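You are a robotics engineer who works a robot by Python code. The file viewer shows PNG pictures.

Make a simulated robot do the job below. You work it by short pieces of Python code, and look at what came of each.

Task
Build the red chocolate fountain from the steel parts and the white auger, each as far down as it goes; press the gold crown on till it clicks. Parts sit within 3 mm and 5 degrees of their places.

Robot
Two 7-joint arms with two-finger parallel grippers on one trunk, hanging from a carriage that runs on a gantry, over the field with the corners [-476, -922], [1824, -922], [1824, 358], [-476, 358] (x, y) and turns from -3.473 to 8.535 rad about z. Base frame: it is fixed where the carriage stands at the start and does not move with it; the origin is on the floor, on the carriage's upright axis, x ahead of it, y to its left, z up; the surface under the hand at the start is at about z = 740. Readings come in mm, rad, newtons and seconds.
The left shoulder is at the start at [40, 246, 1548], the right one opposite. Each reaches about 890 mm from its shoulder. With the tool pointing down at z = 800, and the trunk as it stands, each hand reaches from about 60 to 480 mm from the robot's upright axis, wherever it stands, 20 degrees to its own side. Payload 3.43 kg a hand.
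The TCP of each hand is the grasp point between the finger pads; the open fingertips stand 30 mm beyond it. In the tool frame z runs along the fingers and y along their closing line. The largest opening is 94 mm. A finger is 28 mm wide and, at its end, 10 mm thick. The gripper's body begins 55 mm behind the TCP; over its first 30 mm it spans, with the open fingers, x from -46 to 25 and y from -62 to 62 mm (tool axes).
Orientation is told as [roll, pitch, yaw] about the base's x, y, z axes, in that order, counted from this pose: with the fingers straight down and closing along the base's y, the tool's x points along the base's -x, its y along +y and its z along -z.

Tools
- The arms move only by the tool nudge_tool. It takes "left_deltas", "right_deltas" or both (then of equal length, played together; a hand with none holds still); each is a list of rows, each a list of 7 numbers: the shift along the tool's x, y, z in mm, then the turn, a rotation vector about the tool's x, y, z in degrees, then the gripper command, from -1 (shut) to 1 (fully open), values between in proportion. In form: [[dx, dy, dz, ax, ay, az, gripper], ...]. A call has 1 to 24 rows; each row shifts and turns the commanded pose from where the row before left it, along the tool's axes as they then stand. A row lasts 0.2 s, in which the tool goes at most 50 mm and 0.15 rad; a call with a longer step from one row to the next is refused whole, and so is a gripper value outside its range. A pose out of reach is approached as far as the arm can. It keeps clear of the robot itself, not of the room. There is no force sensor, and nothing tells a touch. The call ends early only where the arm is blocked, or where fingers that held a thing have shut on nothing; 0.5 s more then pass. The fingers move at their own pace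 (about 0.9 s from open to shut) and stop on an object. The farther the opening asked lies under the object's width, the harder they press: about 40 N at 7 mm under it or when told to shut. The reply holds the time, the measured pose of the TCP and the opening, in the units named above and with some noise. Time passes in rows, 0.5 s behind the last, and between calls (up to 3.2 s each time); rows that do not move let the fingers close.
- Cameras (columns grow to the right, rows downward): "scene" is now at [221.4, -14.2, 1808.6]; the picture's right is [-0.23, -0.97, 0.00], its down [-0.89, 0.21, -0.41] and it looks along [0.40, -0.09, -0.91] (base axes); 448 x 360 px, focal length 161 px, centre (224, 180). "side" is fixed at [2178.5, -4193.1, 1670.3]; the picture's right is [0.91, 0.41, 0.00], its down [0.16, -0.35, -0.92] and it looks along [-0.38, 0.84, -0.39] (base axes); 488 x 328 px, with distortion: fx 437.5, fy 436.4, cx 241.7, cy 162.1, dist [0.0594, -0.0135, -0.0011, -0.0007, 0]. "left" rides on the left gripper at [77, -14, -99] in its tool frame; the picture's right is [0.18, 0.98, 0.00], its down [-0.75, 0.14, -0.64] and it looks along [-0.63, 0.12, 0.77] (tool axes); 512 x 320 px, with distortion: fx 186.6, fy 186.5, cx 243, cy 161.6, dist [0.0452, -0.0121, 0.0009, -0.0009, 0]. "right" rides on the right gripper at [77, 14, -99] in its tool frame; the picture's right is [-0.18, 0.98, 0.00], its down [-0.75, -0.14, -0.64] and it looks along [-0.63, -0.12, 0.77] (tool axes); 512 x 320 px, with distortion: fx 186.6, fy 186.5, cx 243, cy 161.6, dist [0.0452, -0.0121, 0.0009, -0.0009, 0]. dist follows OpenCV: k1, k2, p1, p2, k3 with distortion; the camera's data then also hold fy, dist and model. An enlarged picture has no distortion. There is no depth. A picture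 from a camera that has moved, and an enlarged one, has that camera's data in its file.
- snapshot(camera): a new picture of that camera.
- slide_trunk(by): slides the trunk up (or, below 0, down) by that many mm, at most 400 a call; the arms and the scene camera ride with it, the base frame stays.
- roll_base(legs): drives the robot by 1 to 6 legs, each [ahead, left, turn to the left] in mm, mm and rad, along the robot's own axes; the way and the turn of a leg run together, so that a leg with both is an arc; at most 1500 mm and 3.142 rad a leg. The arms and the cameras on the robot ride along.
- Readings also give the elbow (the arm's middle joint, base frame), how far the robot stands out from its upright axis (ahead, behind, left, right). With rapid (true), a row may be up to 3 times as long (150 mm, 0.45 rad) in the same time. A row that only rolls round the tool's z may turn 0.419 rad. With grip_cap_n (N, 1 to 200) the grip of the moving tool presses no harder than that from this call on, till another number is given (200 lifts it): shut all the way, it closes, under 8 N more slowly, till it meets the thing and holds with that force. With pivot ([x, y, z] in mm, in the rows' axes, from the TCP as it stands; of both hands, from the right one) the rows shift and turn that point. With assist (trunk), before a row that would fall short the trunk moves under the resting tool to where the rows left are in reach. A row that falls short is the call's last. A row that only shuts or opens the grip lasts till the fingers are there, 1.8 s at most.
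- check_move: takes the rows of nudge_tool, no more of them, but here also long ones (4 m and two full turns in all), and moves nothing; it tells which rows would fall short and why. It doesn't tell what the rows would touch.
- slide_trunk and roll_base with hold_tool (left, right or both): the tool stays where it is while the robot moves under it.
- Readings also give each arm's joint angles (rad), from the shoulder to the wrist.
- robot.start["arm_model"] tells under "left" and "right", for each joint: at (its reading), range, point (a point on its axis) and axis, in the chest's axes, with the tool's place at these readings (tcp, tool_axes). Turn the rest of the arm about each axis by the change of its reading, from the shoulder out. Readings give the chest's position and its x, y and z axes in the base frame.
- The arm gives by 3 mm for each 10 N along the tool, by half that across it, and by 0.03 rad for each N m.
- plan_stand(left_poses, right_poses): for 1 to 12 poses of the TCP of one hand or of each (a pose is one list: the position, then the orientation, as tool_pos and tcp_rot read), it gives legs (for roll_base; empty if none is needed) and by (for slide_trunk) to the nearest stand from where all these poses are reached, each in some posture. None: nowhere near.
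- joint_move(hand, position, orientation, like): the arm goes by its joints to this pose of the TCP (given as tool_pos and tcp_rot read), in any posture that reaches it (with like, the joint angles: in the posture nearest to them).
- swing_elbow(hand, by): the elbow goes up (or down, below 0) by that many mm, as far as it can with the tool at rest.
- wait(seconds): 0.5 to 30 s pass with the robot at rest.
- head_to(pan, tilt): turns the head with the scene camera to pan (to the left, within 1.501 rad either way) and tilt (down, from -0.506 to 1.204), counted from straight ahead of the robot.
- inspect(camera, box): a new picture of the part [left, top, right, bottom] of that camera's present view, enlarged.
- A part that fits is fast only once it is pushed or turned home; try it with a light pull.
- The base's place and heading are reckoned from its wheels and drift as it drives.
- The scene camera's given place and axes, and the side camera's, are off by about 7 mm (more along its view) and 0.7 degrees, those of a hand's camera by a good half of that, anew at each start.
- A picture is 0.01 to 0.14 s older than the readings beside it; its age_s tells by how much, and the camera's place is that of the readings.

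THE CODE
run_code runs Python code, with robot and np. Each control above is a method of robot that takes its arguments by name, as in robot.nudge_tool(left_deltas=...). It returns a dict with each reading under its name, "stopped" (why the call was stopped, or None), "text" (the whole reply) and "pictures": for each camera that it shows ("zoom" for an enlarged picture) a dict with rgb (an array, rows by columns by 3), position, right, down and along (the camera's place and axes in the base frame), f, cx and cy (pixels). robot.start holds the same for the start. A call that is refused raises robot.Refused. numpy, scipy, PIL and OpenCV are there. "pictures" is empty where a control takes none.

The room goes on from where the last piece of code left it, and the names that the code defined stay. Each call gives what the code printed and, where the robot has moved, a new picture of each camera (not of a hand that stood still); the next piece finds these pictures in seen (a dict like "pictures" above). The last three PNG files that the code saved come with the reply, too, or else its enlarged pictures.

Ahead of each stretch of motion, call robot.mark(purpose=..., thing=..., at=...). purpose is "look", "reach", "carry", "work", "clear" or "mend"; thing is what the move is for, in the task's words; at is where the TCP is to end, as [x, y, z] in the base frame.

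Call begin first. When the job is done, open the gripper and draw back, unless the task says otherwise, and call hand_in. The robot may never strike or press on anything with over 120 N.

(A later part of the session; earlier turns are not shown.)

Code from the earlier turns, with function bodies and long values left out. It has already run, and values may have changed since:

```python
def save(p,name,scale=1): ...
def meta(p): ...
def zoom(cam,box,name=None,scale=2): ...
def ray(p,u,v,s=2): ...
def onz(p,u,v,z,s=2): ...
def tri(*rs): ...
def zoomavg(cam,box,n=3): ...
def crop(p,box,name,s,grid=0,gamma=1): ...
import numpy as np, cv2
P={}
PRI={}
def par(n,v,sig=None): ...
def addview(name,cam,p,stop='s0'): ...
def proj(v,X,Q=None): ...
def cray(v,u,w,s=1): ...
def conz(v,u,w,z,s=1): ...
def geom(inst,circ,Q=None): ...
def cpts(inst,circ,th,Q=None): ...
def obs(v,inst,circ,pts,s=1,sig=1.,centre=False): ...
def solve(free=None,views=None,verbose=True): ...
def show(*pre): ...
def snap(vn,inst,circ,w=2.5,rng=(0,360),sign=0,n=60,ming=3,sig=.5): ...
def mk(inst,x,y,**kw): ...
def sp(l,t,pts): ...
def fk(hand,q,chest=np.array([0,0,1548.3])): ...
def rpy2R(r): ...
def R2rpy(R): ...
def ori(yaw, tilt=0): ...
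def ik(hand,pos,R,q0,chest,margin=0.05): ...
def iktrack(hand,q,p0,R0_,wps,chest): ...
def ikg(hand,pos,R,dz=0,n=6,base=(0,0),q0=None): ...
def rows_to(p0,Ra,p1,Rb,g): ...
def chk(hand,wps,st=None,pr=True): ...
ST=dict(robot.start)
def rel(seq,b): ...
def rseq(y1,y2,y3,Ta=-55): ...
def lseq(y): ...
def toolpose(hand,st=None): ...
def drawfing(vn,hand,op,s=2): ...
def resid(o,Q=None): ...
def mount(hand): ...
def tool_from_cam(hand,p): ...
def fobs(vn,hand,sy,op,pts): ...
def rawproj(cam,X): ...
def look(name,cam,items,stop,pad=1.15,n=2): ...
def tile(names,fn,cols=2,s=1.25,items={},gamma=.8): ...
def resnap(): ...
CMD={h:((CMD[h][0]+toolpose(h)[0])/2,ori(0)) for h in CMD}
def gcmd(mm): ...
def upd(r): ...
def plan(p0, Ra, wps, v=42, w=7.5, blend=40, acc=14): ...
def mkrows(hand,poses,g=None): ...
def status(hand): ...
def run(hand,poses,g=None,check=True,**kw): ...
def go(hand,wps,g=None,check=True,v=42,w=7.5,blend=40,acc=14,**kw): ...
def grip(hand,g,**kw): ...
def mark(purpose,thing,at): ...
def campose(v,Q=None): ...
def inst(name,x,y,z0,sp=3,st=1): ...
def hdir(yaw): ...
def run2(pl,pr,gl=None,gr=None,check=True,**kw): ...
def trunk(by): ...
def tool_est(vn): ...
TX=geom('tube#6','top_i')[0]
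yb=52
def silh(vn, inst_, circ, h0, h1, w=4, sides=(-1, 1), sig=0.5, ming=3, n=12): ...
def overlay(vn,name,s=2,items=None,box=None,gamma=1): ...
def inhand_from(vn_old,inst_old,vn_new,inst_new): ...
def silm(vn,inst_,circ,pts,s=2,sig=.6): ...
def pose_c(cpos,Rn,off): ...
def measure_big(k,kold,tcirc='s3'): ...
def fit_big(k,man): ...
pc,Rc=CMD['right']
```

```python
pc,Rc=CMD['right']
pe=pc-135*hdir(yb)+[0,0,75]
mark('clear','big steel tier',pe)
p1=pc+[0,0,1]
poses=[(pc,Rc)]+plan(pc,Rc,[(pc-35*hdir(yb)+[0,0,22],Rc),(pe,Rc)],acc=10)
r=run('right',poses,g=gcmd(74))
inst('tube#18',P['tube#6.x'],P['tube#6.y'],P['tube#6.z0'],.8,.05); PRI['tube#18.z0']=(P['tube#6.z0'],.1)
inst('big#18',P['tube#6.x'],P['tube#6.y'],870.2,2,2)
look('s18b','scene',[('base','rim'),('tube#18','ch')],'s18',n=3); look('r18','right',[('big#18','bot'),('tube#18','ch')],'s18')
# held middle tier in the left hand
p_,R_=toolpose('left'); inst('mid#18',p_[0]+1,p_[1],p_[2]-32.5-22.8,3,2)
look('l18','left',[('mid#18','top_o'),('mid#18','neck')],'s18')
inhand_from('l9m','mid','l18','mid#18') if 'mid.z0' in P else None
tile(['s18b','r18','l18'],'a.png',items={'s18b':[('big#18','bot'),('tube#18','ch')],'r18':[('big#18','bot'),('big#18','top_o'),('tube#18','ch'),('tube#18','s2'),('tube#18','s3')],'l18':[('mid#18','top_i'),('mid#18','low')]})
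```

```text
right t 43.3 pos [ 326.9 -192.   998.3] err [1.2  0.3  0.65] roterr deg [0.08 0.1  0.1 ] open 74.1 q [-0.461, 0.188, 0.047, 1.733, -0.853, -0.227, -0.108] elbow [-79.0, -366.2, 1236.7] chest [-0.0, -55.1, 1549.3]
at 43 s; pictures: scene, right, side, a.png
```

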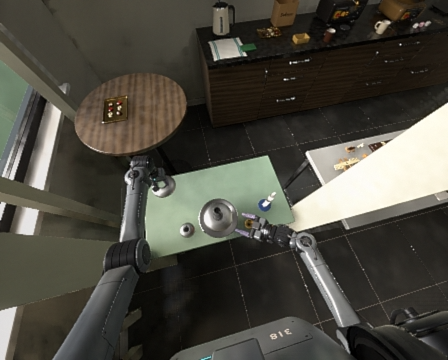

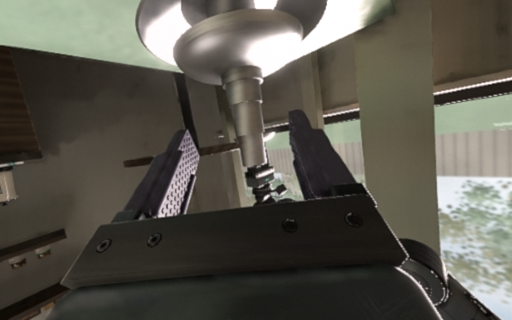

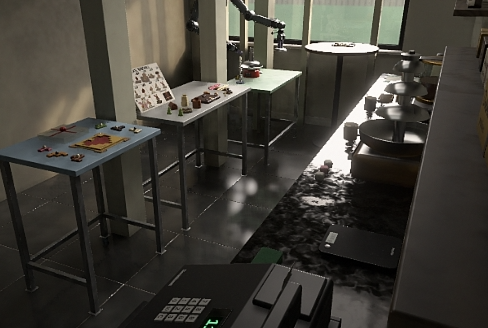

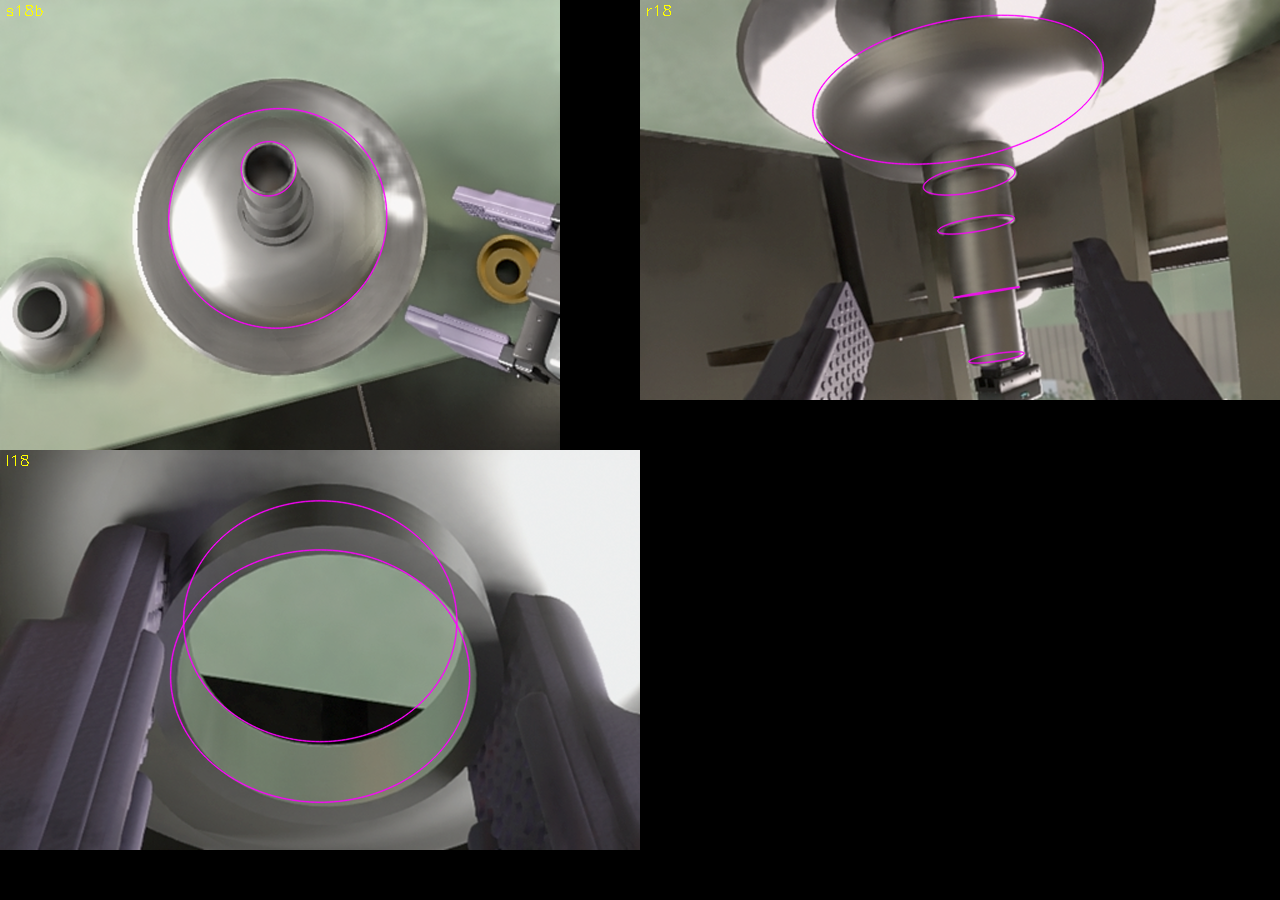

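```python
for w in (8,3,1.5):
    snap('l18','mid#18','top_i',w,(120,240),-1); snap('l18','mid#18','low',w,(-70,50),1); snap('l18','mid#18','top_o',w,(130,230),-1); snap('l18','mid#18','neck',w,(130,230),1)
    solve(free=['mid#18'],verbose=False)
show('mid#18'); p_,R_=tool_est('l18'); lowT=R_.T@(geom('mid#18','low')[0]-p_); axT=R_.T@geom('mid#18','low')[1]; print(lowT,np.degrees(axT[:2]))
R=ori(0); cxy=np.array([419.15,-75.0])
tp=np.r_[cxy,979.2+2.5]-R@lowT+[-.4,-.4,0]; print(tp)
mark('carry','middle steel tier',tp-[0,0,44.5])
poses=plan(*CMD['left'],[([530,60,1094],R),([tp[0],tp[1],1094],R),(tp+[0,0,2],R)],blend=[50,14],v=38,acc=10)+[(tp+[0,0,1],R),(tp,R)]
r=run('left',poses)
def measure_L(typ,k,kold,tcirc):
    b=f'{typ}#{k}'; t=f'tube#{k}'; s=f's{k}'; lv=f'l{k}'; rv=f'r{k}'
    inst(b,TX[0],TX[1],ST['left_tool_pos'][2]-55,4,2); inst(t,P['tube#6.x'],P['tube#6.y'],P['tube#6.z0'],.8,.05); PRI[t+'.z0']=(P['tube#6.z0'],.1)
    look(lv,'left',[(b,'neck'),(b,'top_o'),(t,'ch')],s); look(rv,'right',[(b,'bot'),(t,'ch'),(t,'s2')],s); look(f'd{k}','side',[('base','rim'),('tube#6','ch')],s,n=4)
    inhand_from(f'l{kold}',f'{typ}#{kold}',lv,b); P[b+'.tx']=P[f'{typ}#{kold}.tx'];P[b+'.ty']=P[f'{typ}#{kold}.ty']
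    it=[(b,'neck'),(b,'top_o'),(t,'ch'),(t,'top_i')]
    overlay(lv,'a.png',2,it,gamma=.7); overlay(rv,'b.png',2,it+[(b,'bot'),(t,'s2')],gamma=.7)
    print('low',geom(b,'low')[0],tcirc,geom(t,tcirc)[0])
measure_L('mid',19,18,'s3')
```

```text
mid#18 .x=632.19(0.18), .y=178.96(0.12), .z0=979.75(0.24), .tx=-0.33(0.13), .ty=0.25(0.19)
[-0.92 -0.07 33.99] [0.56 0.2 ]
[ 417.83  -75.33 1015.69]
left t 47.0 pos [ 415.9  -75.8 1016.1] err [-1.93 -0.47  0.41] roterr deg [-0.    0.23  0.06] open 49.2 q [0.166, -0.119, -0.593, 1.408, -0.042, -1.614, 0.646] elbow [121.3, 133.5, 1219.9] chest [-0.0, -55.0, 1549.3]
low [417.09 -75.73 982.4 ] s3 [419.26 -75.14 978.98]
at 47 s; pictures: scene, left, side, a.png, b.png
```

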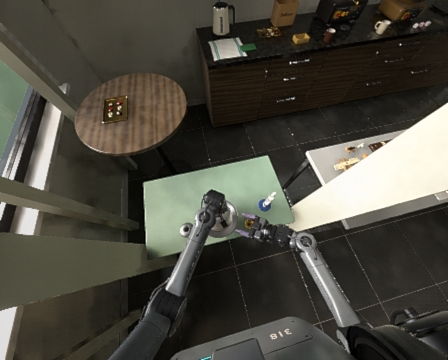

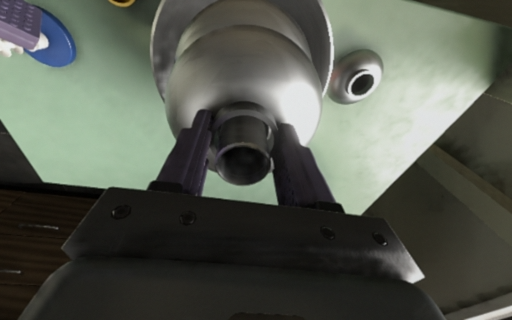

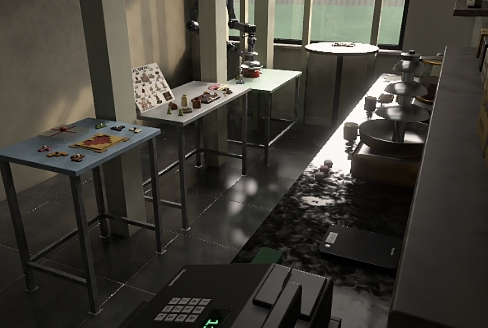

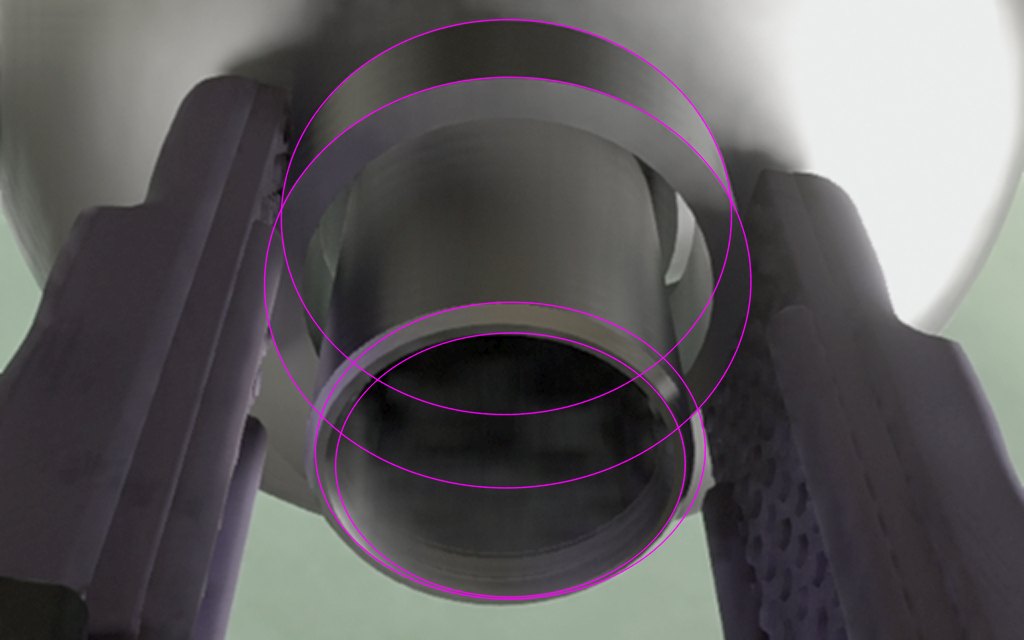

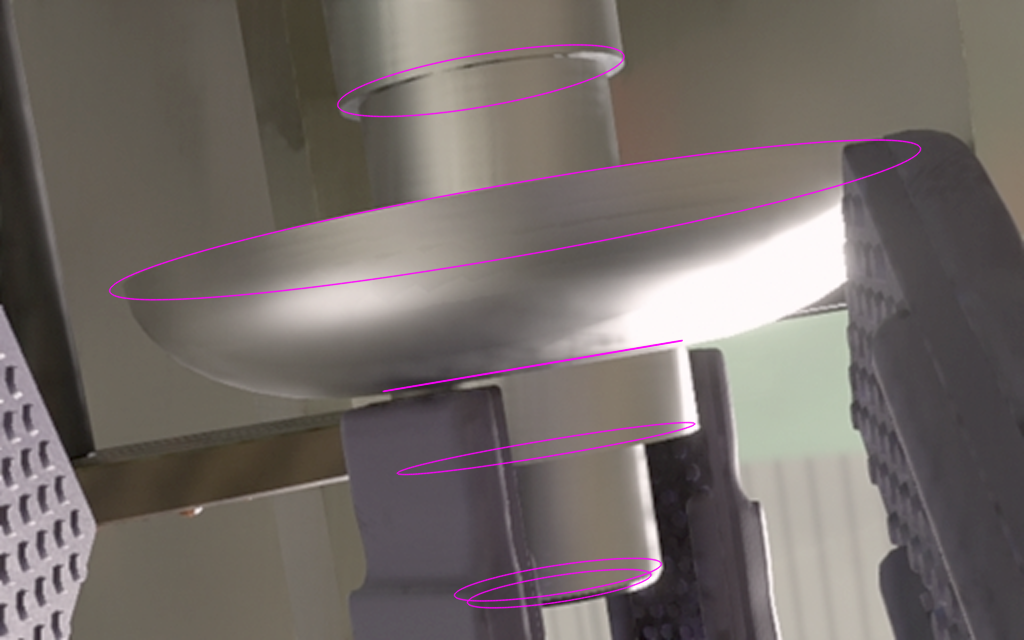

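```python
def fit_L(typ,k,tcirc='s3',kold=None):
    b=f'{typ}#{k}'; t=f'tube#{k}'; lv=f'l{k}'; rv=f'r{k}'
    fr=[b,t,f'left@s{k}',f'right@s{k}']
    for h in('left','right'):
        for i in range(3): PRI[f'{h}@s{k}.p{i}']=(0,1.)
    snap(lv,b,'top_o',2,(120,240),-1); snap(lv,b,'neck',2,(130,230),1); snap(lv,b,'top_i',2,(70,270),0,ming=2)
    for w in (6,3,1.5):
        snap(lv,t,'top_i',min(w,3.5),(130,230),1); snap(lv,t,'ch',w,(-55,60),1)
        if w<6: silh(lv,t,'ch',-22,-8,w,ming=2)
        silh(rv,t,'s2',-9,-2,w,ming=2); silh(rv,t,'s3',-36,-28,w,ming=2)
        solve(free=fr,verbose=False)
    d=geom(t,tcirc)[0]-geom(b,'low')[0]; print('left only',d)
    for w in (5,2):
        snap(rv,t,'top_o',w,(160,230),0); snap(rv,b,'top_o',w,(150,185),0); silh(rv,b,'top_o',-12,-2,w,sides=(-1,)); silh(rv,t,'ch',-16,-2,w,sides=(-1,))
        solve(free=fr,verbose=False)
    show(*fr); d=geom(t,tcirc)[0]-geom(b,'low')[0]; print('offset',d, 'tool',tool_est(lv)[0],'cmd',CMD['left'][0])
    overlay(lv,'a.png',2,None,gamma=.7); overlay(rv,'b.png',2,None,gamma=.7); return d
par('tube.r_top_o',17,.1); P['tube.r_top_o']=17
d=fit_L('mid',19)
```

```text
left only [ 2.16 -0.31 -3.33]
mid#19 .x=417.13(0.56), .y=-75.21(0.64), .z0=961.93(0.19), .tx=-0.52(0.24), .ty=0.40(0.44)
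tube#19 .x=419.39(0.55), .y=-75.22(0.55), .z0=816.30(0.10), .tx=-0.03(0.05), .ty=-0.01(0.05)
left@s19 .p0=0.80(0.56), .r0=0.08(0.07), .p1=-0.11(0.45), .r1=0.01(0.08), .p2=1.08(0.39), .r2=-0.00(0.08)
right@s19 .p0=-0.27(0.59), .r0=0.02(0.07), .p1=-0.42(0.37), .r1=-0.01(0.08), .p2=-0.98(0.68), .r2=0.00(0.06)
offset [ 2.35 -0.18 -3.78] tool [ 416.57  -74.79 1015.38] cmd [ 417.83  -75.33 1015.69]
at 47 s; pictures: a.png, b.png
```

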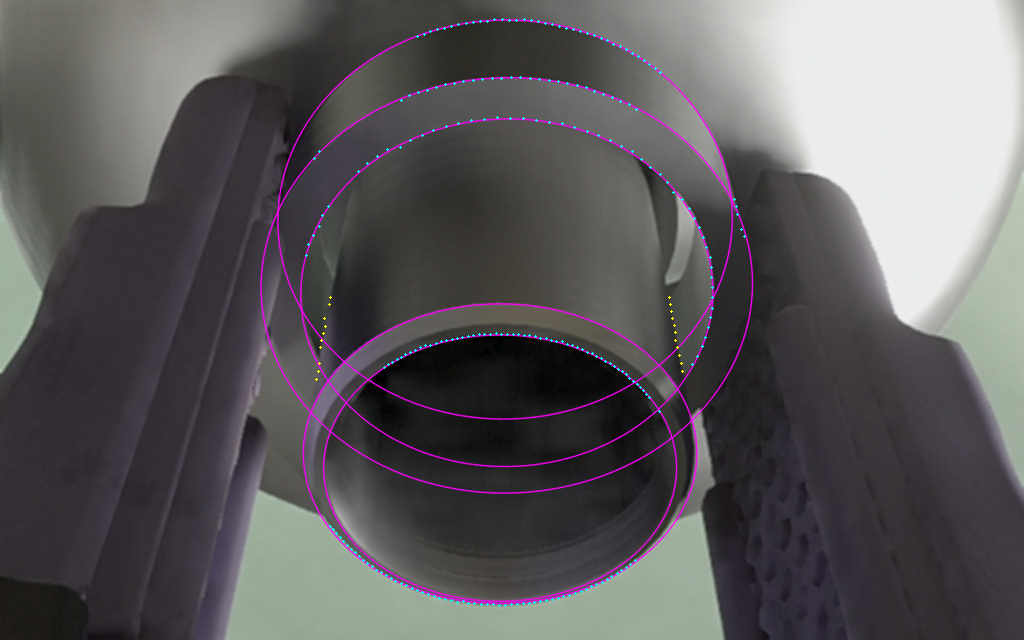

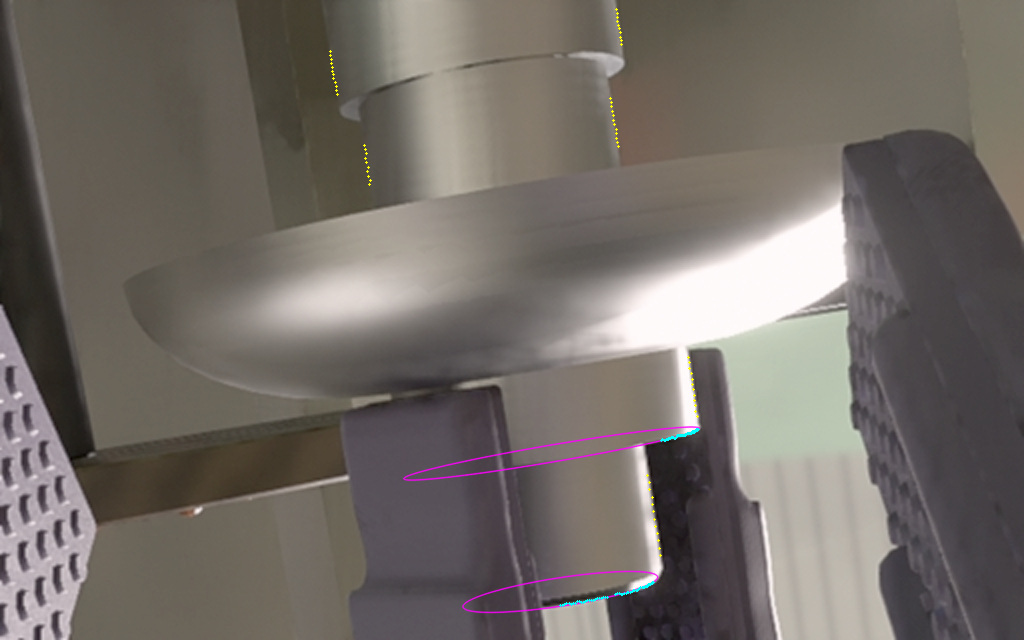

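```python
pc,Rc=CMD['left']
r=run('left',[(pc+[1.4,-.15,-1],Rc),(pc+[2.0,-.2,-2.2],Rc)])
measure_L('mid',20,19,'s3')
for i in range(3): P[f'right@s20.p{i}']=P[f'right@s19.p{i}']
d=fit_L('mid',20)
```

```text
left t 47.6 pos [ 418.3  -74.5 1014.6] err [-1.53  1.03  1.11] roterr deg [-0.    0.23  0.06] open 49.2 q [0.173, -0.122, -0.59, 1.395, -0.044, -1.607, 0.644] elbow [124.1, 130.0, 1221.6] chest [-0.1, -55.0, 1549.3]
low [417.74 -75.78 981.58] s3 [419.26 -75.14 978.98]
left only [ 0.59  0.11 -1.46]
mid#20 .x=418.59(0.57), .y=-75.36(0.64), .z0=959.79(0.20), .tx=-0.44(0.25), .ty=0.38(0.45)
tube#20 .x=419.18(0.55), .y=-75.03(0.55), .z0=816.30(0.10), .tx=-0.03(0.05), .ty=-0.00(0.05)
left@s20 .p0=0.31(0.56), .r0=0.06(0.07), .p1=0.13(0.45), .r1=-0.00(0.08), .p2=1.19(0.39), .r2=-0.00(0.08)
right@s20 .p0=-0.07(0.59), .r0=0.02(0.07), .p1=-0.44(0.37), .r1=-0.01(0.08), .p2=-0.91(0.69), .r2=0.02(0.06)
offset [ 0.66  0.18 -1.63] tool [ 418.11  -74.95 1013.27] cmd [ 419.83  -75.53 1013.49]
at 48 s; pictures: scene, side, a.png, b.png
```

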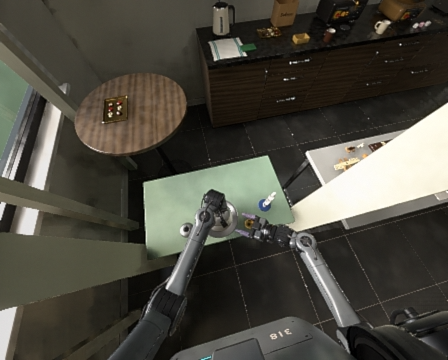

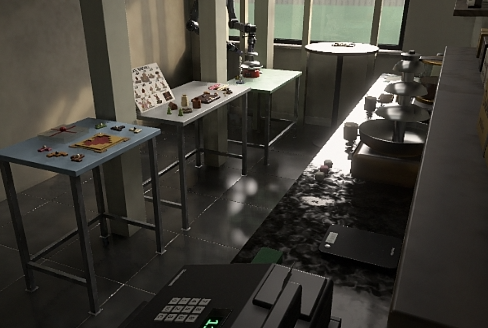

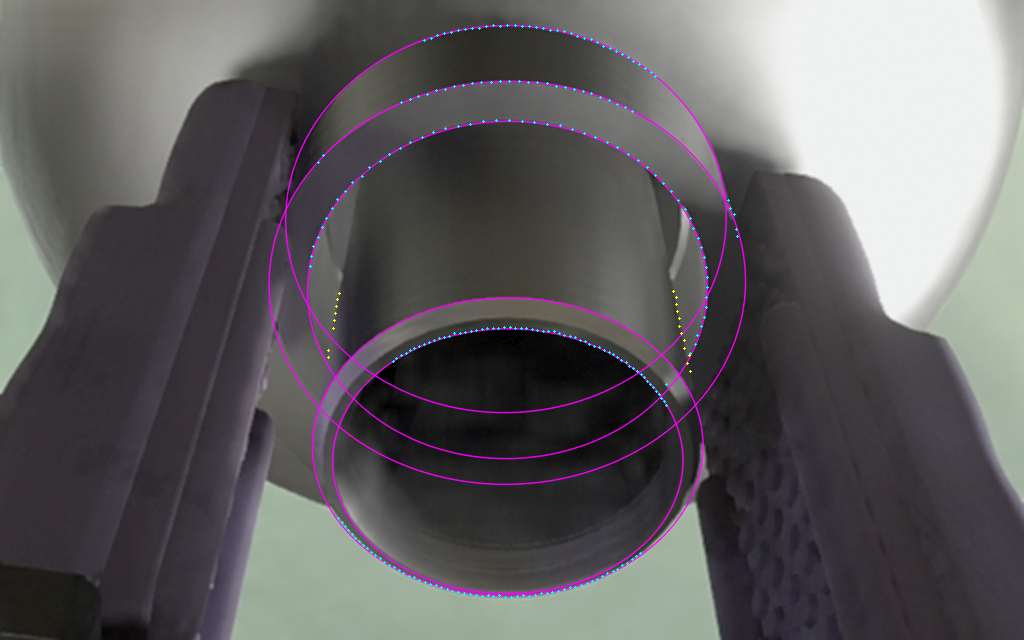

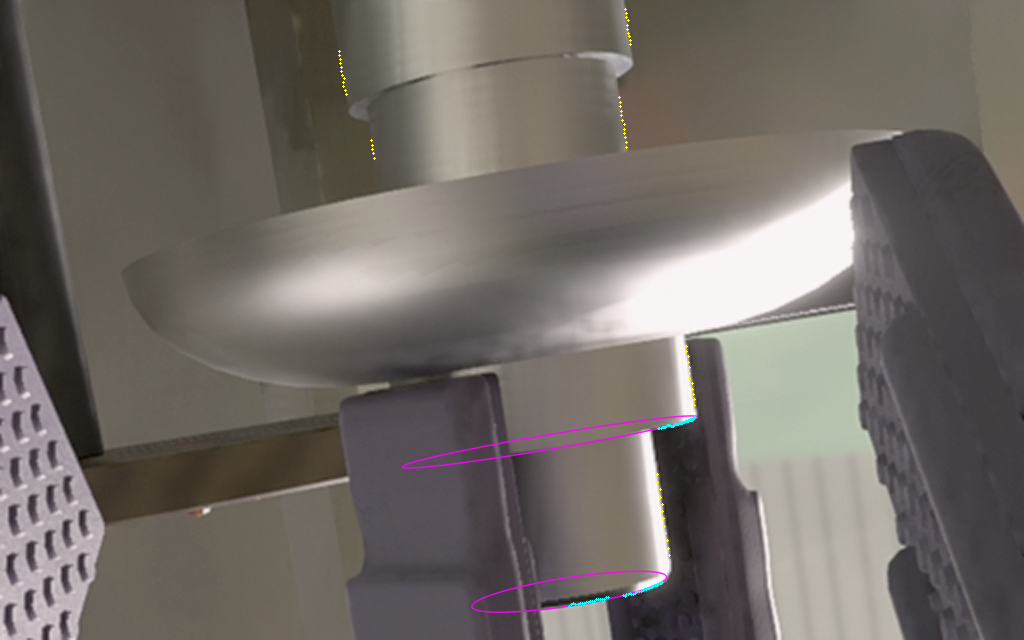

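```python
pc,Rc=CMD['left']
r=run('left',[(pc+d_,Rc) for d_ in ([.5,.1,-.6],[.6,.12,-1.5],[.6,.12,-2.5],[.6,.12,-3.6],[.6,.12,-5])])
measure_L('mid',21,20,'s3')
for i in range(3): P[f'right@s21.p{i}']=P[f'right@s20.p{i}']
d=fit_L('mid',21)
```

```text
left t 48.8 pos [ 419.   -74.9 1009.3] err [-1.43  0.51  0.81] roterr deg [-0.    0.23  0.06] open 49.2 q [0.175, -0.122, -0.59, 1.377, -0.042, -1.592, 0.644] elbow [124.1, 130.0, 1221.6] chest [-0.0, -55.0, 1549.3]
low [418.7  -76.11 975.53] s3 [419.26 -75.14 978.98]
left only [-0.59 -0.12  4.1 ]
mid#21 .x=419.65(0.57), .y=-75.55(0.64), .z0=954.60(0.20), .tx=-0.56(0.26), .ty=0.54(0.45)
tube#21 .x=419.10(0.55), .y=-75.23(0.55), .z0=816.29(0.10), .tx=-0.03(0.05), .ty=-0.01(0.05)
left@s21 .p0=0.74(0.56), .r0=0.05(0.07), .p1=0.69(0.45), .r1=-0.00(0.08), .p2=0.87(0.39), .r2=-0.01(0.08)
right@s21 .p0=-0.16(0.59), .r0=0.02(0.07), .p1=-0.40(0.37), .r1=-0.01(0.08), .p2=-1.14(0.68), .r2=0.01(0.06)
offset [-0.43  0.09  3.55] tool [ 419.13  -74.97 1007.89] cmd [ 420.43  -75.41 1008.49]
at 49 s; pictures: scene, left, side, a.png, b.png
```

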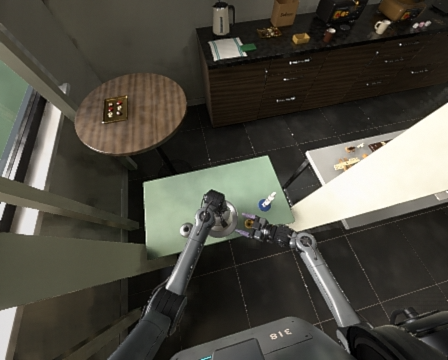

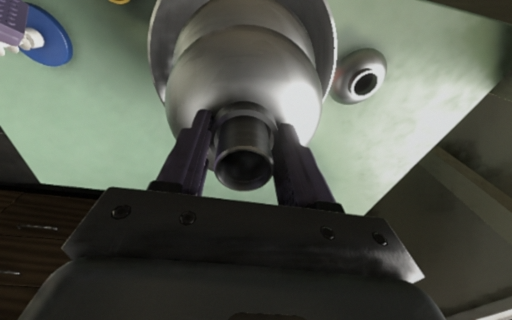

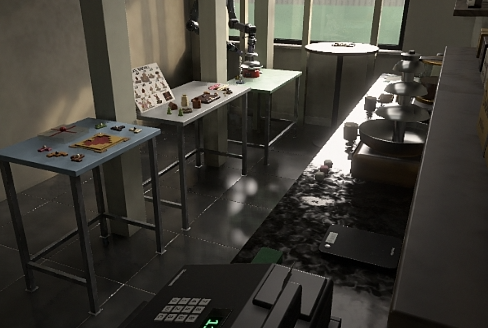

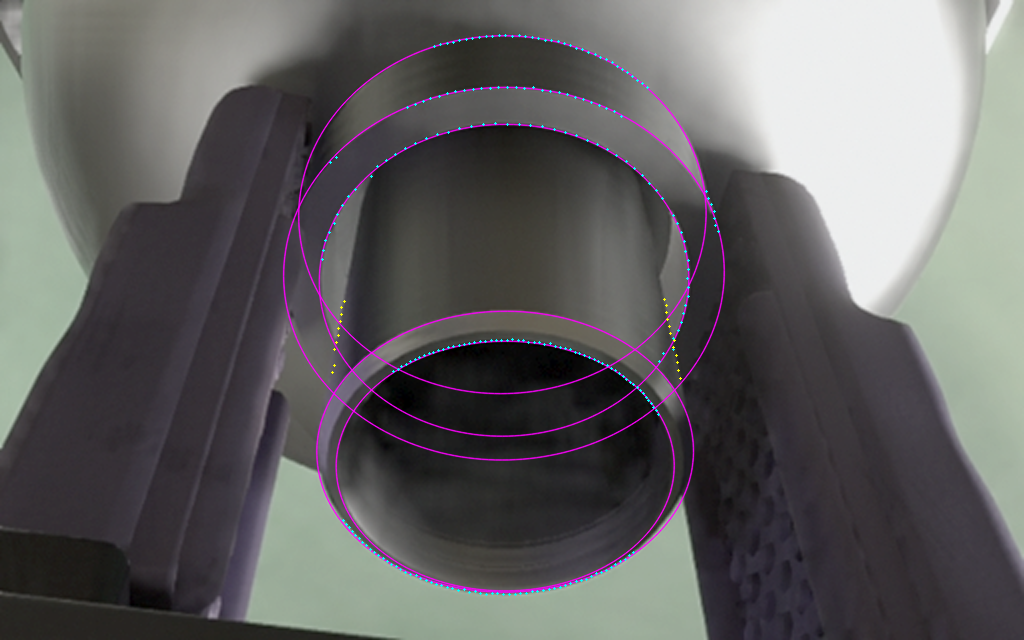

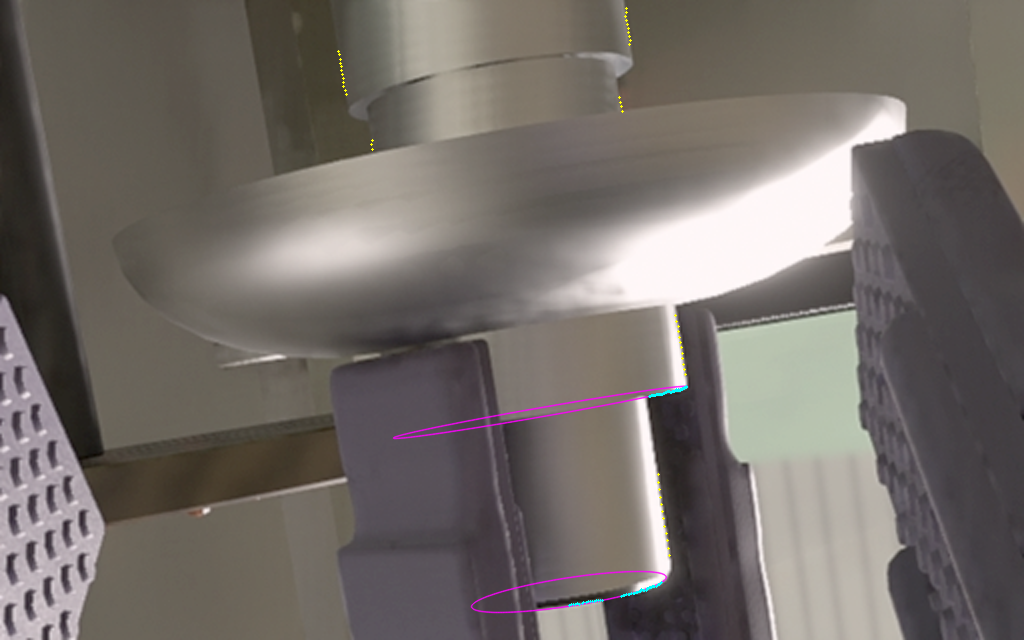

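```python
pc,Rc=CMD['left']
r=run('left',[(pc+[-.3,0,-d_],Rc) for d_ in (3,8,15,23,30,35,37.5,38.5)])
inst('mid#22',419.2,-75.1,937-20.84,2,2)
look('r22','right',[('mid#22','bot'),('tube#21','ch'),('tube#21','s1')],'s22',pad=1.3); look('d22','side',[('base','rim'),('tube#6','ch')],'s22',n=4)
it=[('mid#22','bot'),('mid#22','top_o'),('tube#21','ch'),('tube#21','s3')]
overlay('r22','a.png',2,it,gamma=.7); overlay('d22','b.png',5,it+[('big#18','bot')],box=(150,70,340,250))
```

```text
left t 50.6 pos [418.9 -74.8 971.6] err [-1.23  0.61  1.61] roterr deg [-0.    0.23  0.06] open 49.2 q [0.188, -0.127, -0.593, 1.257, -0.037, -1.485, 0.642] elbow [125.6, 130.5, 1224.4] chest [-0.0, -55.0, 1549.4]
at 51 s; pictures: scene, left, side, a.png, b.png
```

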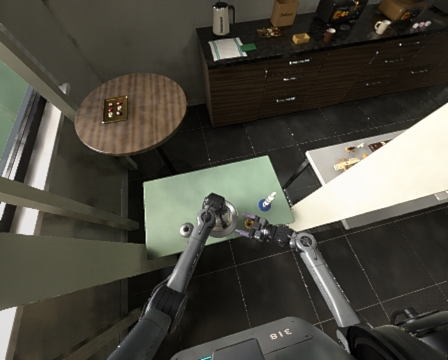

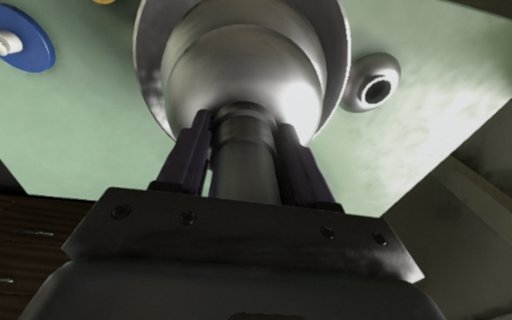

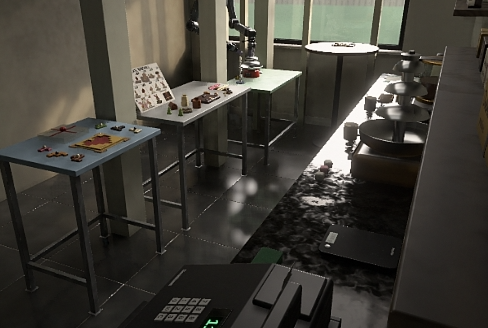

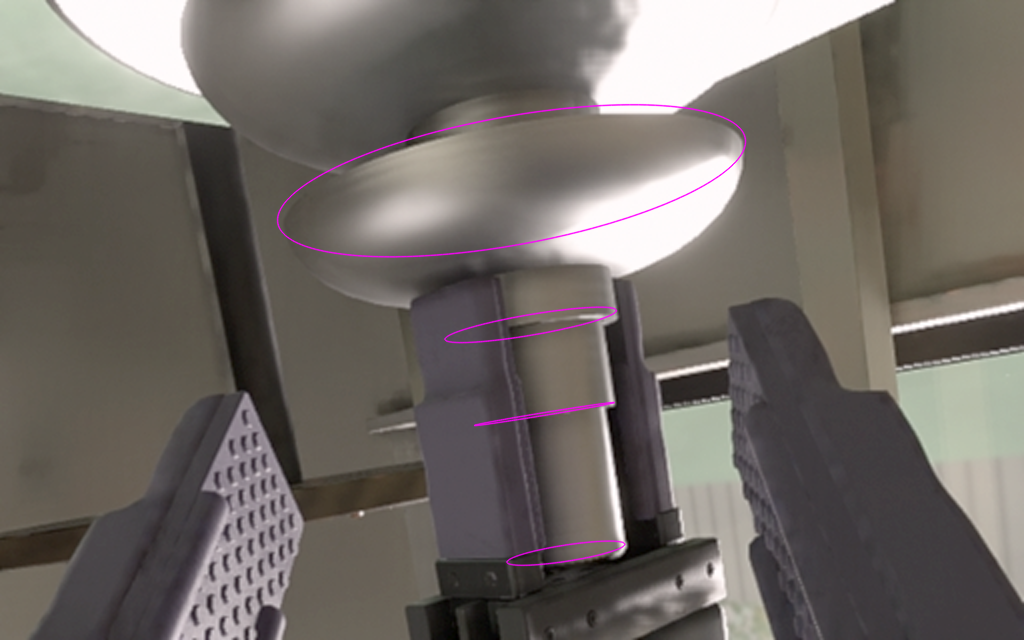

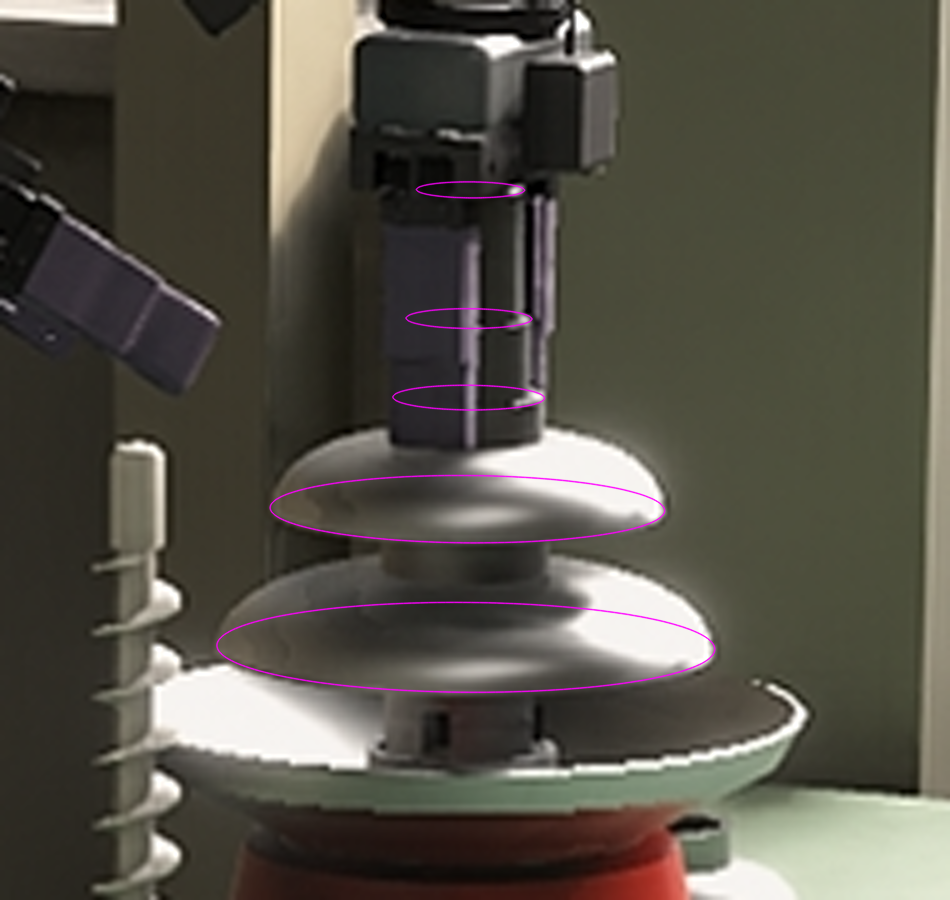

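```python
pc,Rc=CMD['left']; g=gcmd(62)
mark('clear','middle steel tier',[419,-75,1064])
r=run('left',[(pc,Rc),(pc,Rc)]+plan(pc,Rc,[([419,-75.3,1064],R)],acc=12),g=g)
gs=np.array([P['small.x'],P['small.y'],740+P['small.h_top']-14+2+30-.7]); print(gs)
inst('tube#23',P['tube#6.x'],P['tube#6.y'],P['tube#6.z0'],.8,.05); PRI['tube#23.z0']=(P['tube#6.z0'],.1)
look('l23t','left',[('tube#23','ch')],'s23'); look('l23s','left',[('small','top_o')],'s23'); look('l23f','left',[('base','rim')],'s23')
mark('reach','small steel tier',gs)
r=go('left',[([413,60,1064],R),([gs[0],gs[1],990],R),(gs,R)],blend=[45,45],acc=11)
look('l24','left',[('small','top_o'),('small','neck')],'s24')
for w in (10,4,1.5):
    snap('l24','small','top_o',w,(-70,70)); snap('l24','small','top_i',w,(120,240),1); 
    if w<10: snap('l24','small','low',w,(-60,60),1)
    solve(free=['left@s24','small.h_low'],verbose=False)
p_,R_=tool_est('l24'); print(p_,R_.T@(geom('small','top_o')[0]-p_)); show('small.')
look('r24','right',[('mid#22','bot'),('tube#21','ch'),('tube#21','s1')],'s24',pad=1.1); look('s24b','scene',[('base','rim'),('tube#23','ch')],'s24',n=3)
tile(['l24','r24','l23t','s24b'],'a.png',items={'r24':it,'l23t':[('tube#23','ch')],'s24b':[('tube#23','ch'),('base','rim')]})
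```

```text
left t 53.1 pos [ 417.7  -76.2 1064.3] err [-1.3 -0.9  0.3] roterr deg [-0.11  0.11  0.06] open 61.9 q [0.169, -0.126, -0.592, 1.534, -0.033, -1.745, 0.635] elbow [123.1, 128.4, 1221.8] chest [-0.0, -55.0, 1549.3]
[409.93 132.73 791.47]
left t 56.6 pos [409.6 134.5 790.8] err [-0.33  1.77 -0.67] roterr deg [-0.    0.23  0.06] open 61.9 q [0.229, 0.003, -0.222, 0.698, -0.091, -0.922, 0.288] elbow [145.7, 185.2, 1224.9] chest [-0.0, -55.1, 1549.7]
[409.52 133.83 791.77] [-0.46 -1.1  17.57]
small. x=409.93(0.41), y=132.73(0.28), h_top=34.17(0.46), r_top_o=22.38(0.04), r_top_i=18.34(0.03), r_bot=47.72(0.48), h_neck=21.61(5.00), r_neck=22.36(0.05), h_low=18.55(0.08), r_low=18.27(0.05)
at 57 s; pictures: scene, left, side, a.png
```

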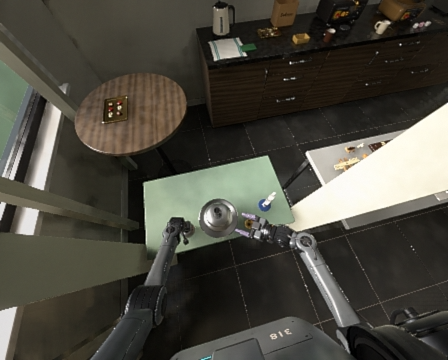

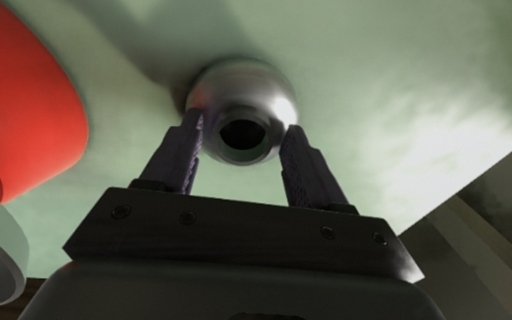

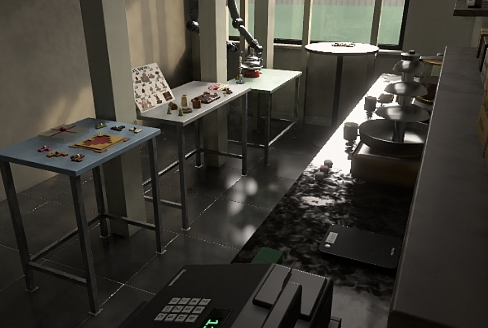

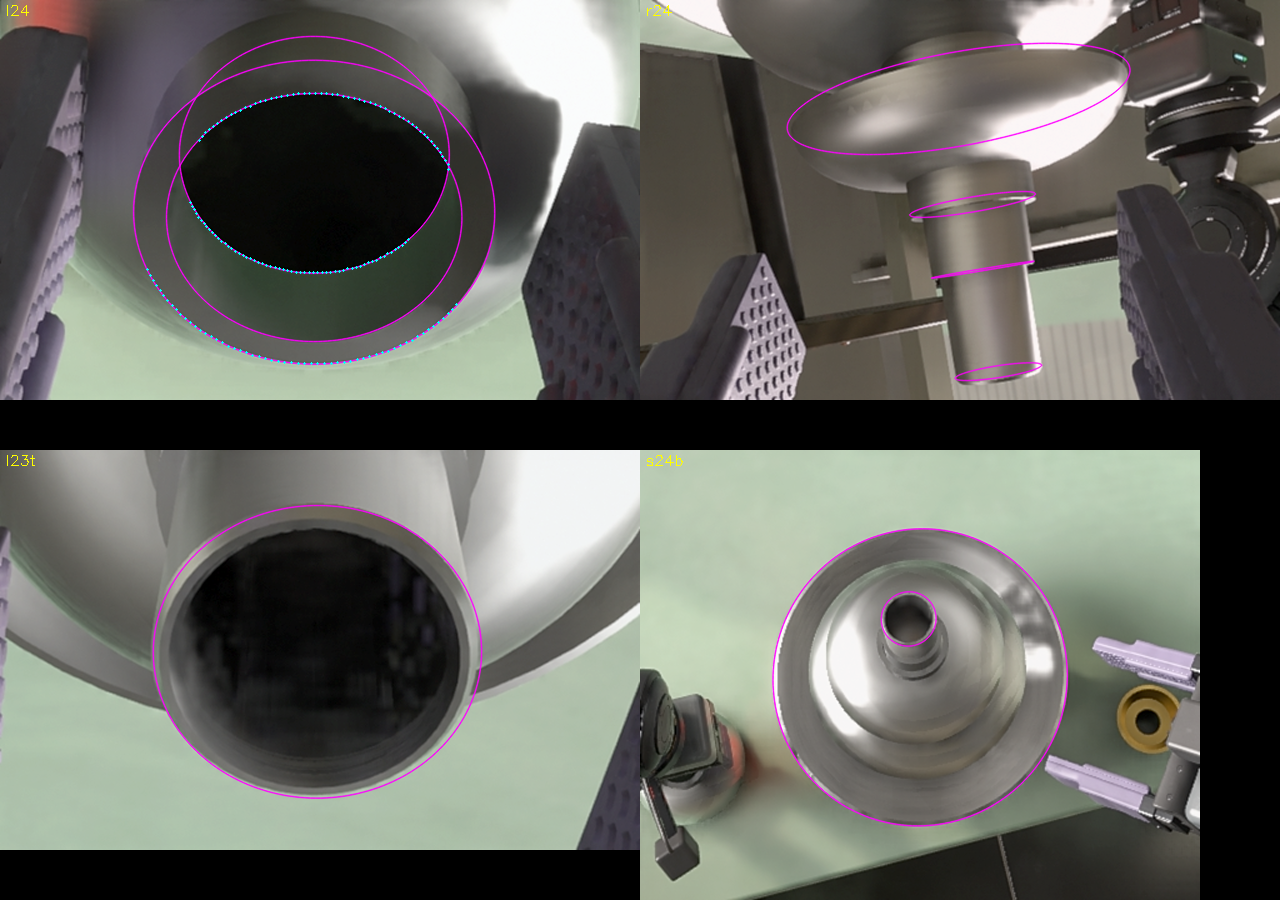

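```python
r=grip('left',-1)
assert abs(ST['left_opening']-44)<2.5
par('small.h_neck',P['small.h_top']-14,.2)
tp=np.array([420.0,-75.6,1058.3])
mark('carry','small steel tier',[419,-75,1012])
poses=plan(*CMD['left'],[([gs[0],gs[1],1010],R),([413,70,1090],R),([tp[0],tp[1],1090],R),(tp+[0,0,2],R)],blend=[45,45,12],acc=11)+[(tp+[0,0,1],R),(tp,R)]
r=run('left',poses)
k=25; b='small#25'; t='tube#25'
p_,R_=toolpose('left'); inst(b,p_[0]+.5,p_[1],p_[2]-51.8,4,2); inst(t,P['tube#6.x'],P['tube#6.y'],P['tube#6.z0'],.8,.05); PRI[t+'.z0']=(P['tube#6.z0'],.1)
look('l25','left',[(b,'neck'),(b,'top_o'),(t,'ch')],'s25'); look('r25','right',[(b,'bot'),(b,'top_o'),(t,'s3')],'s25')
it=[(b,'top_i'),(b,'low'),(t,'top_i')]
overlay('l25','a.png',2,None,gamma=.7); overlay('r25','b.png',2,[(b,'bot'),(b,'top_o'),(t,'s3')],gamma=.7); overlay('l25','c.png',2,it,gamma=.7)
```

```text
left t 58.0 pos [409.7 134.6 790.5] err [-0.23  1.87 -0.97] roterr deg [-0.    0.11  0.06] open 42.9 q [0.23, 0.003, -0.223, 0.696, -0.089, -0.92, 0.288] elbow [145.7, 185.2, 1224.9] chest [-0.0, -55.1, 1549.7]
left t 61.9 pos [ 419.9  -73.6 1059.6] err [-0.1  2.   1.3] roterr deg [-0.   -0.06 -0.06] open 42.9 q [0.171, -0.126, -0.578, 1.515, -0.07, -1.726, 0.66] elbow [122.2, 129.6, 1227.8] chest [-0.0, -55.1, 1549.7]
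at 62 s; pictures: scene, left, side, a.png, b.png, c.png
```

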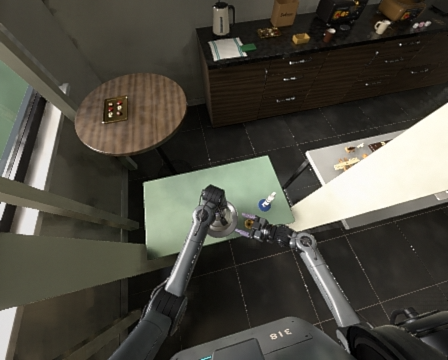

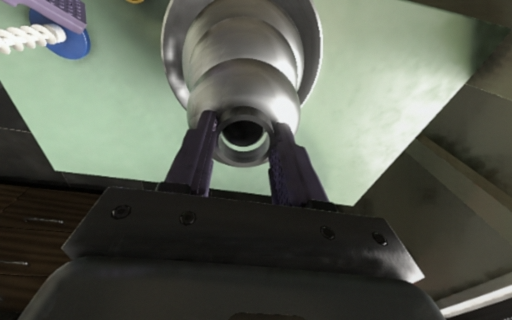

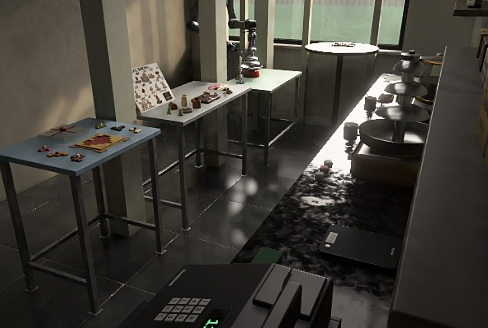

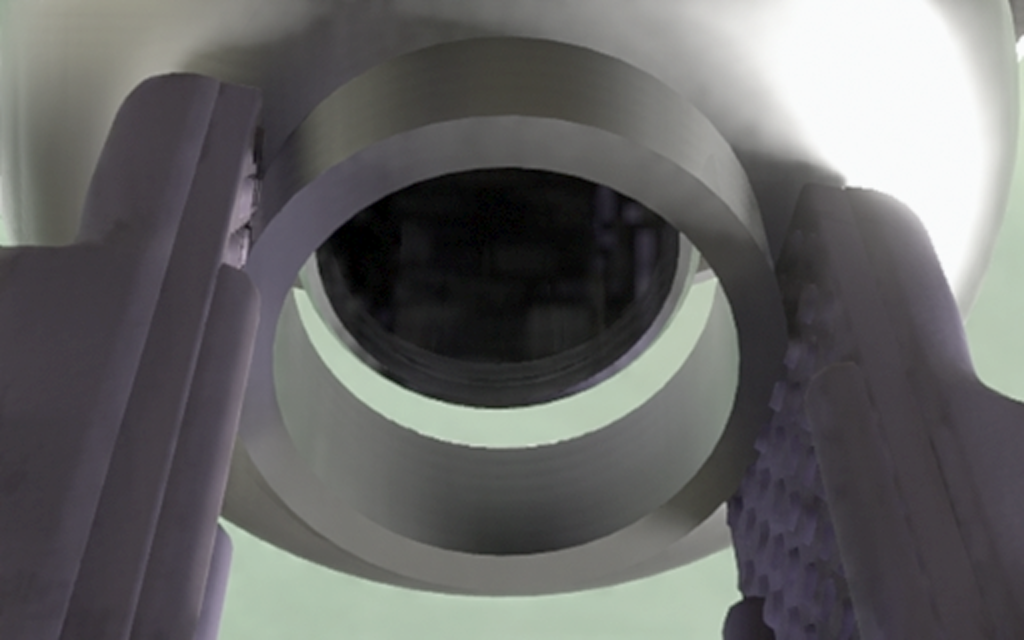

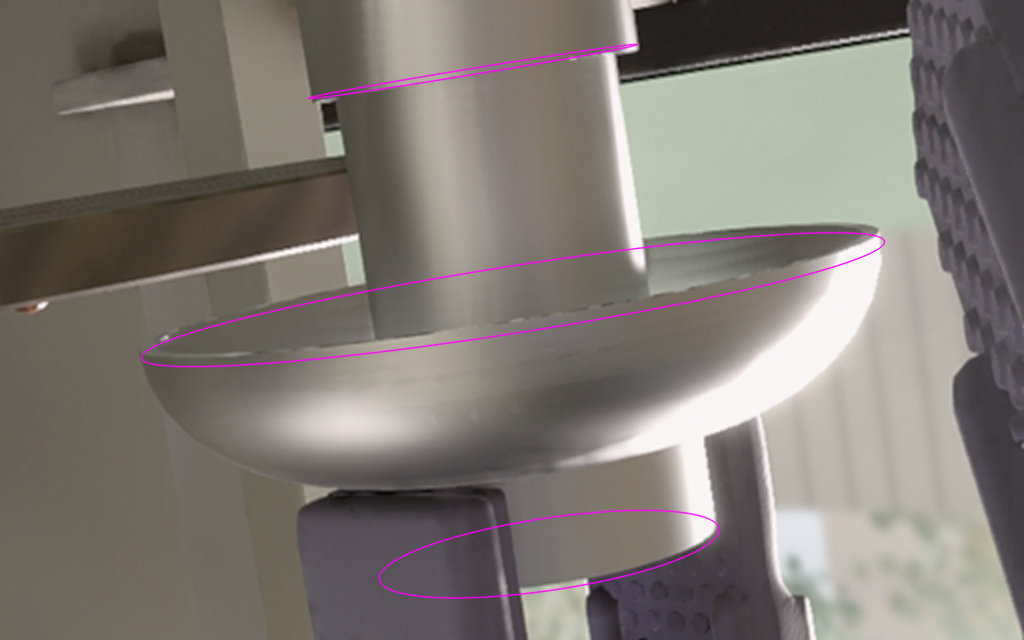

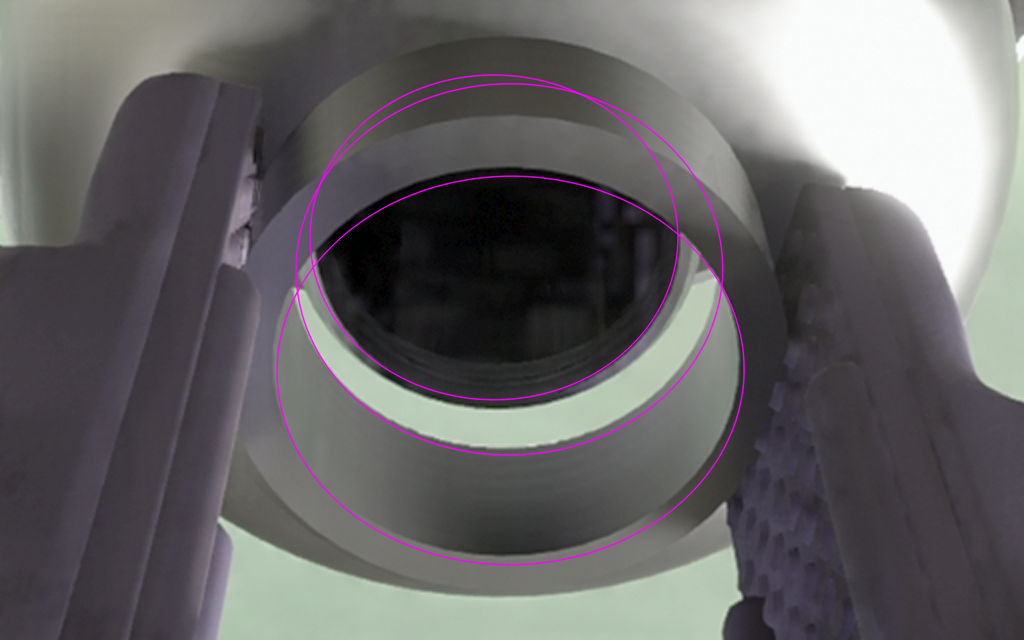

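```python
fr=[b,t,'left@s25','right@s25','small.r_bot']
for h in('left','right'):
    for i in range(3): PRI[f'{h}@s25.p{i}']=(0,1.)
for w in (7,3,1.5):
    snap('l25',b,'top_i',w,(130,230),1); snap('l25',b,'low',w,(-70,70),-1); snap('l25',b,'top_o',w,(130,230),-1); snap('l25',b,'neck',w,(130,230),1); snap('l25',t,'ch',min(w,5),(-65,65),1)
    silh('r25',t,'ch',-38,-20,min(w,5),ming=2); snap('r25',t,'s3',min(w,4),(170,300),0)
    if w<7: snap('r25',b,'bot',w,(-30,130),0); snap('r25',b,'top_o',w,(150,230),0); silh('r25',b,'top_o',-10,-2,w,sides=(-1,))
    solve(free=fr,verbose=False)
show(*fr); d=geom(t,'top_i')[0]-geom(b,'low')[0]; print('offset',d, 'tool',tool_est('l25')[0],'cmd',CMD['left'][0])
overlay('l25','a.png',2,None,gamma=.7); overlay('r25','b.png',2,None,gamma=.7)
```

```text
small#25 .x=420.22(0.54), .y=-74.53(0.53), .z0=1006.85(0.17), .tx=-0.12(0.10), .ty=0.36(0.12)
tube#25 .x=419.18(0.55), .y=-75.15(0.53), .z0=816.28(0.10), .tx=-0.00(0.05), .ty=0.00(0.05)
left@s25 .p0=-0.24(0.55), .r0=0.06(0.07), .p1=0.02(0.47), .r1=-0.02(0.08), .p2=-0.27(0.41), .r2=-0.01(0.08)
right@s25 .p0=-0.09(0.58), .r0=-0.05(0.07), .p1=-0.25(0.37), .r1=0.01(0.08), .p2=0.20(0.70), .r2=-0.01(0.07)
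small.r_bot =48.09(0.42)
offset [-1.03 -0.73 -2.69] tool [ 419.32  -74.23 1058.09] cmd [ 420.   -75.6 1058.3]
at 62 s; pictures: a.png, b.png
```

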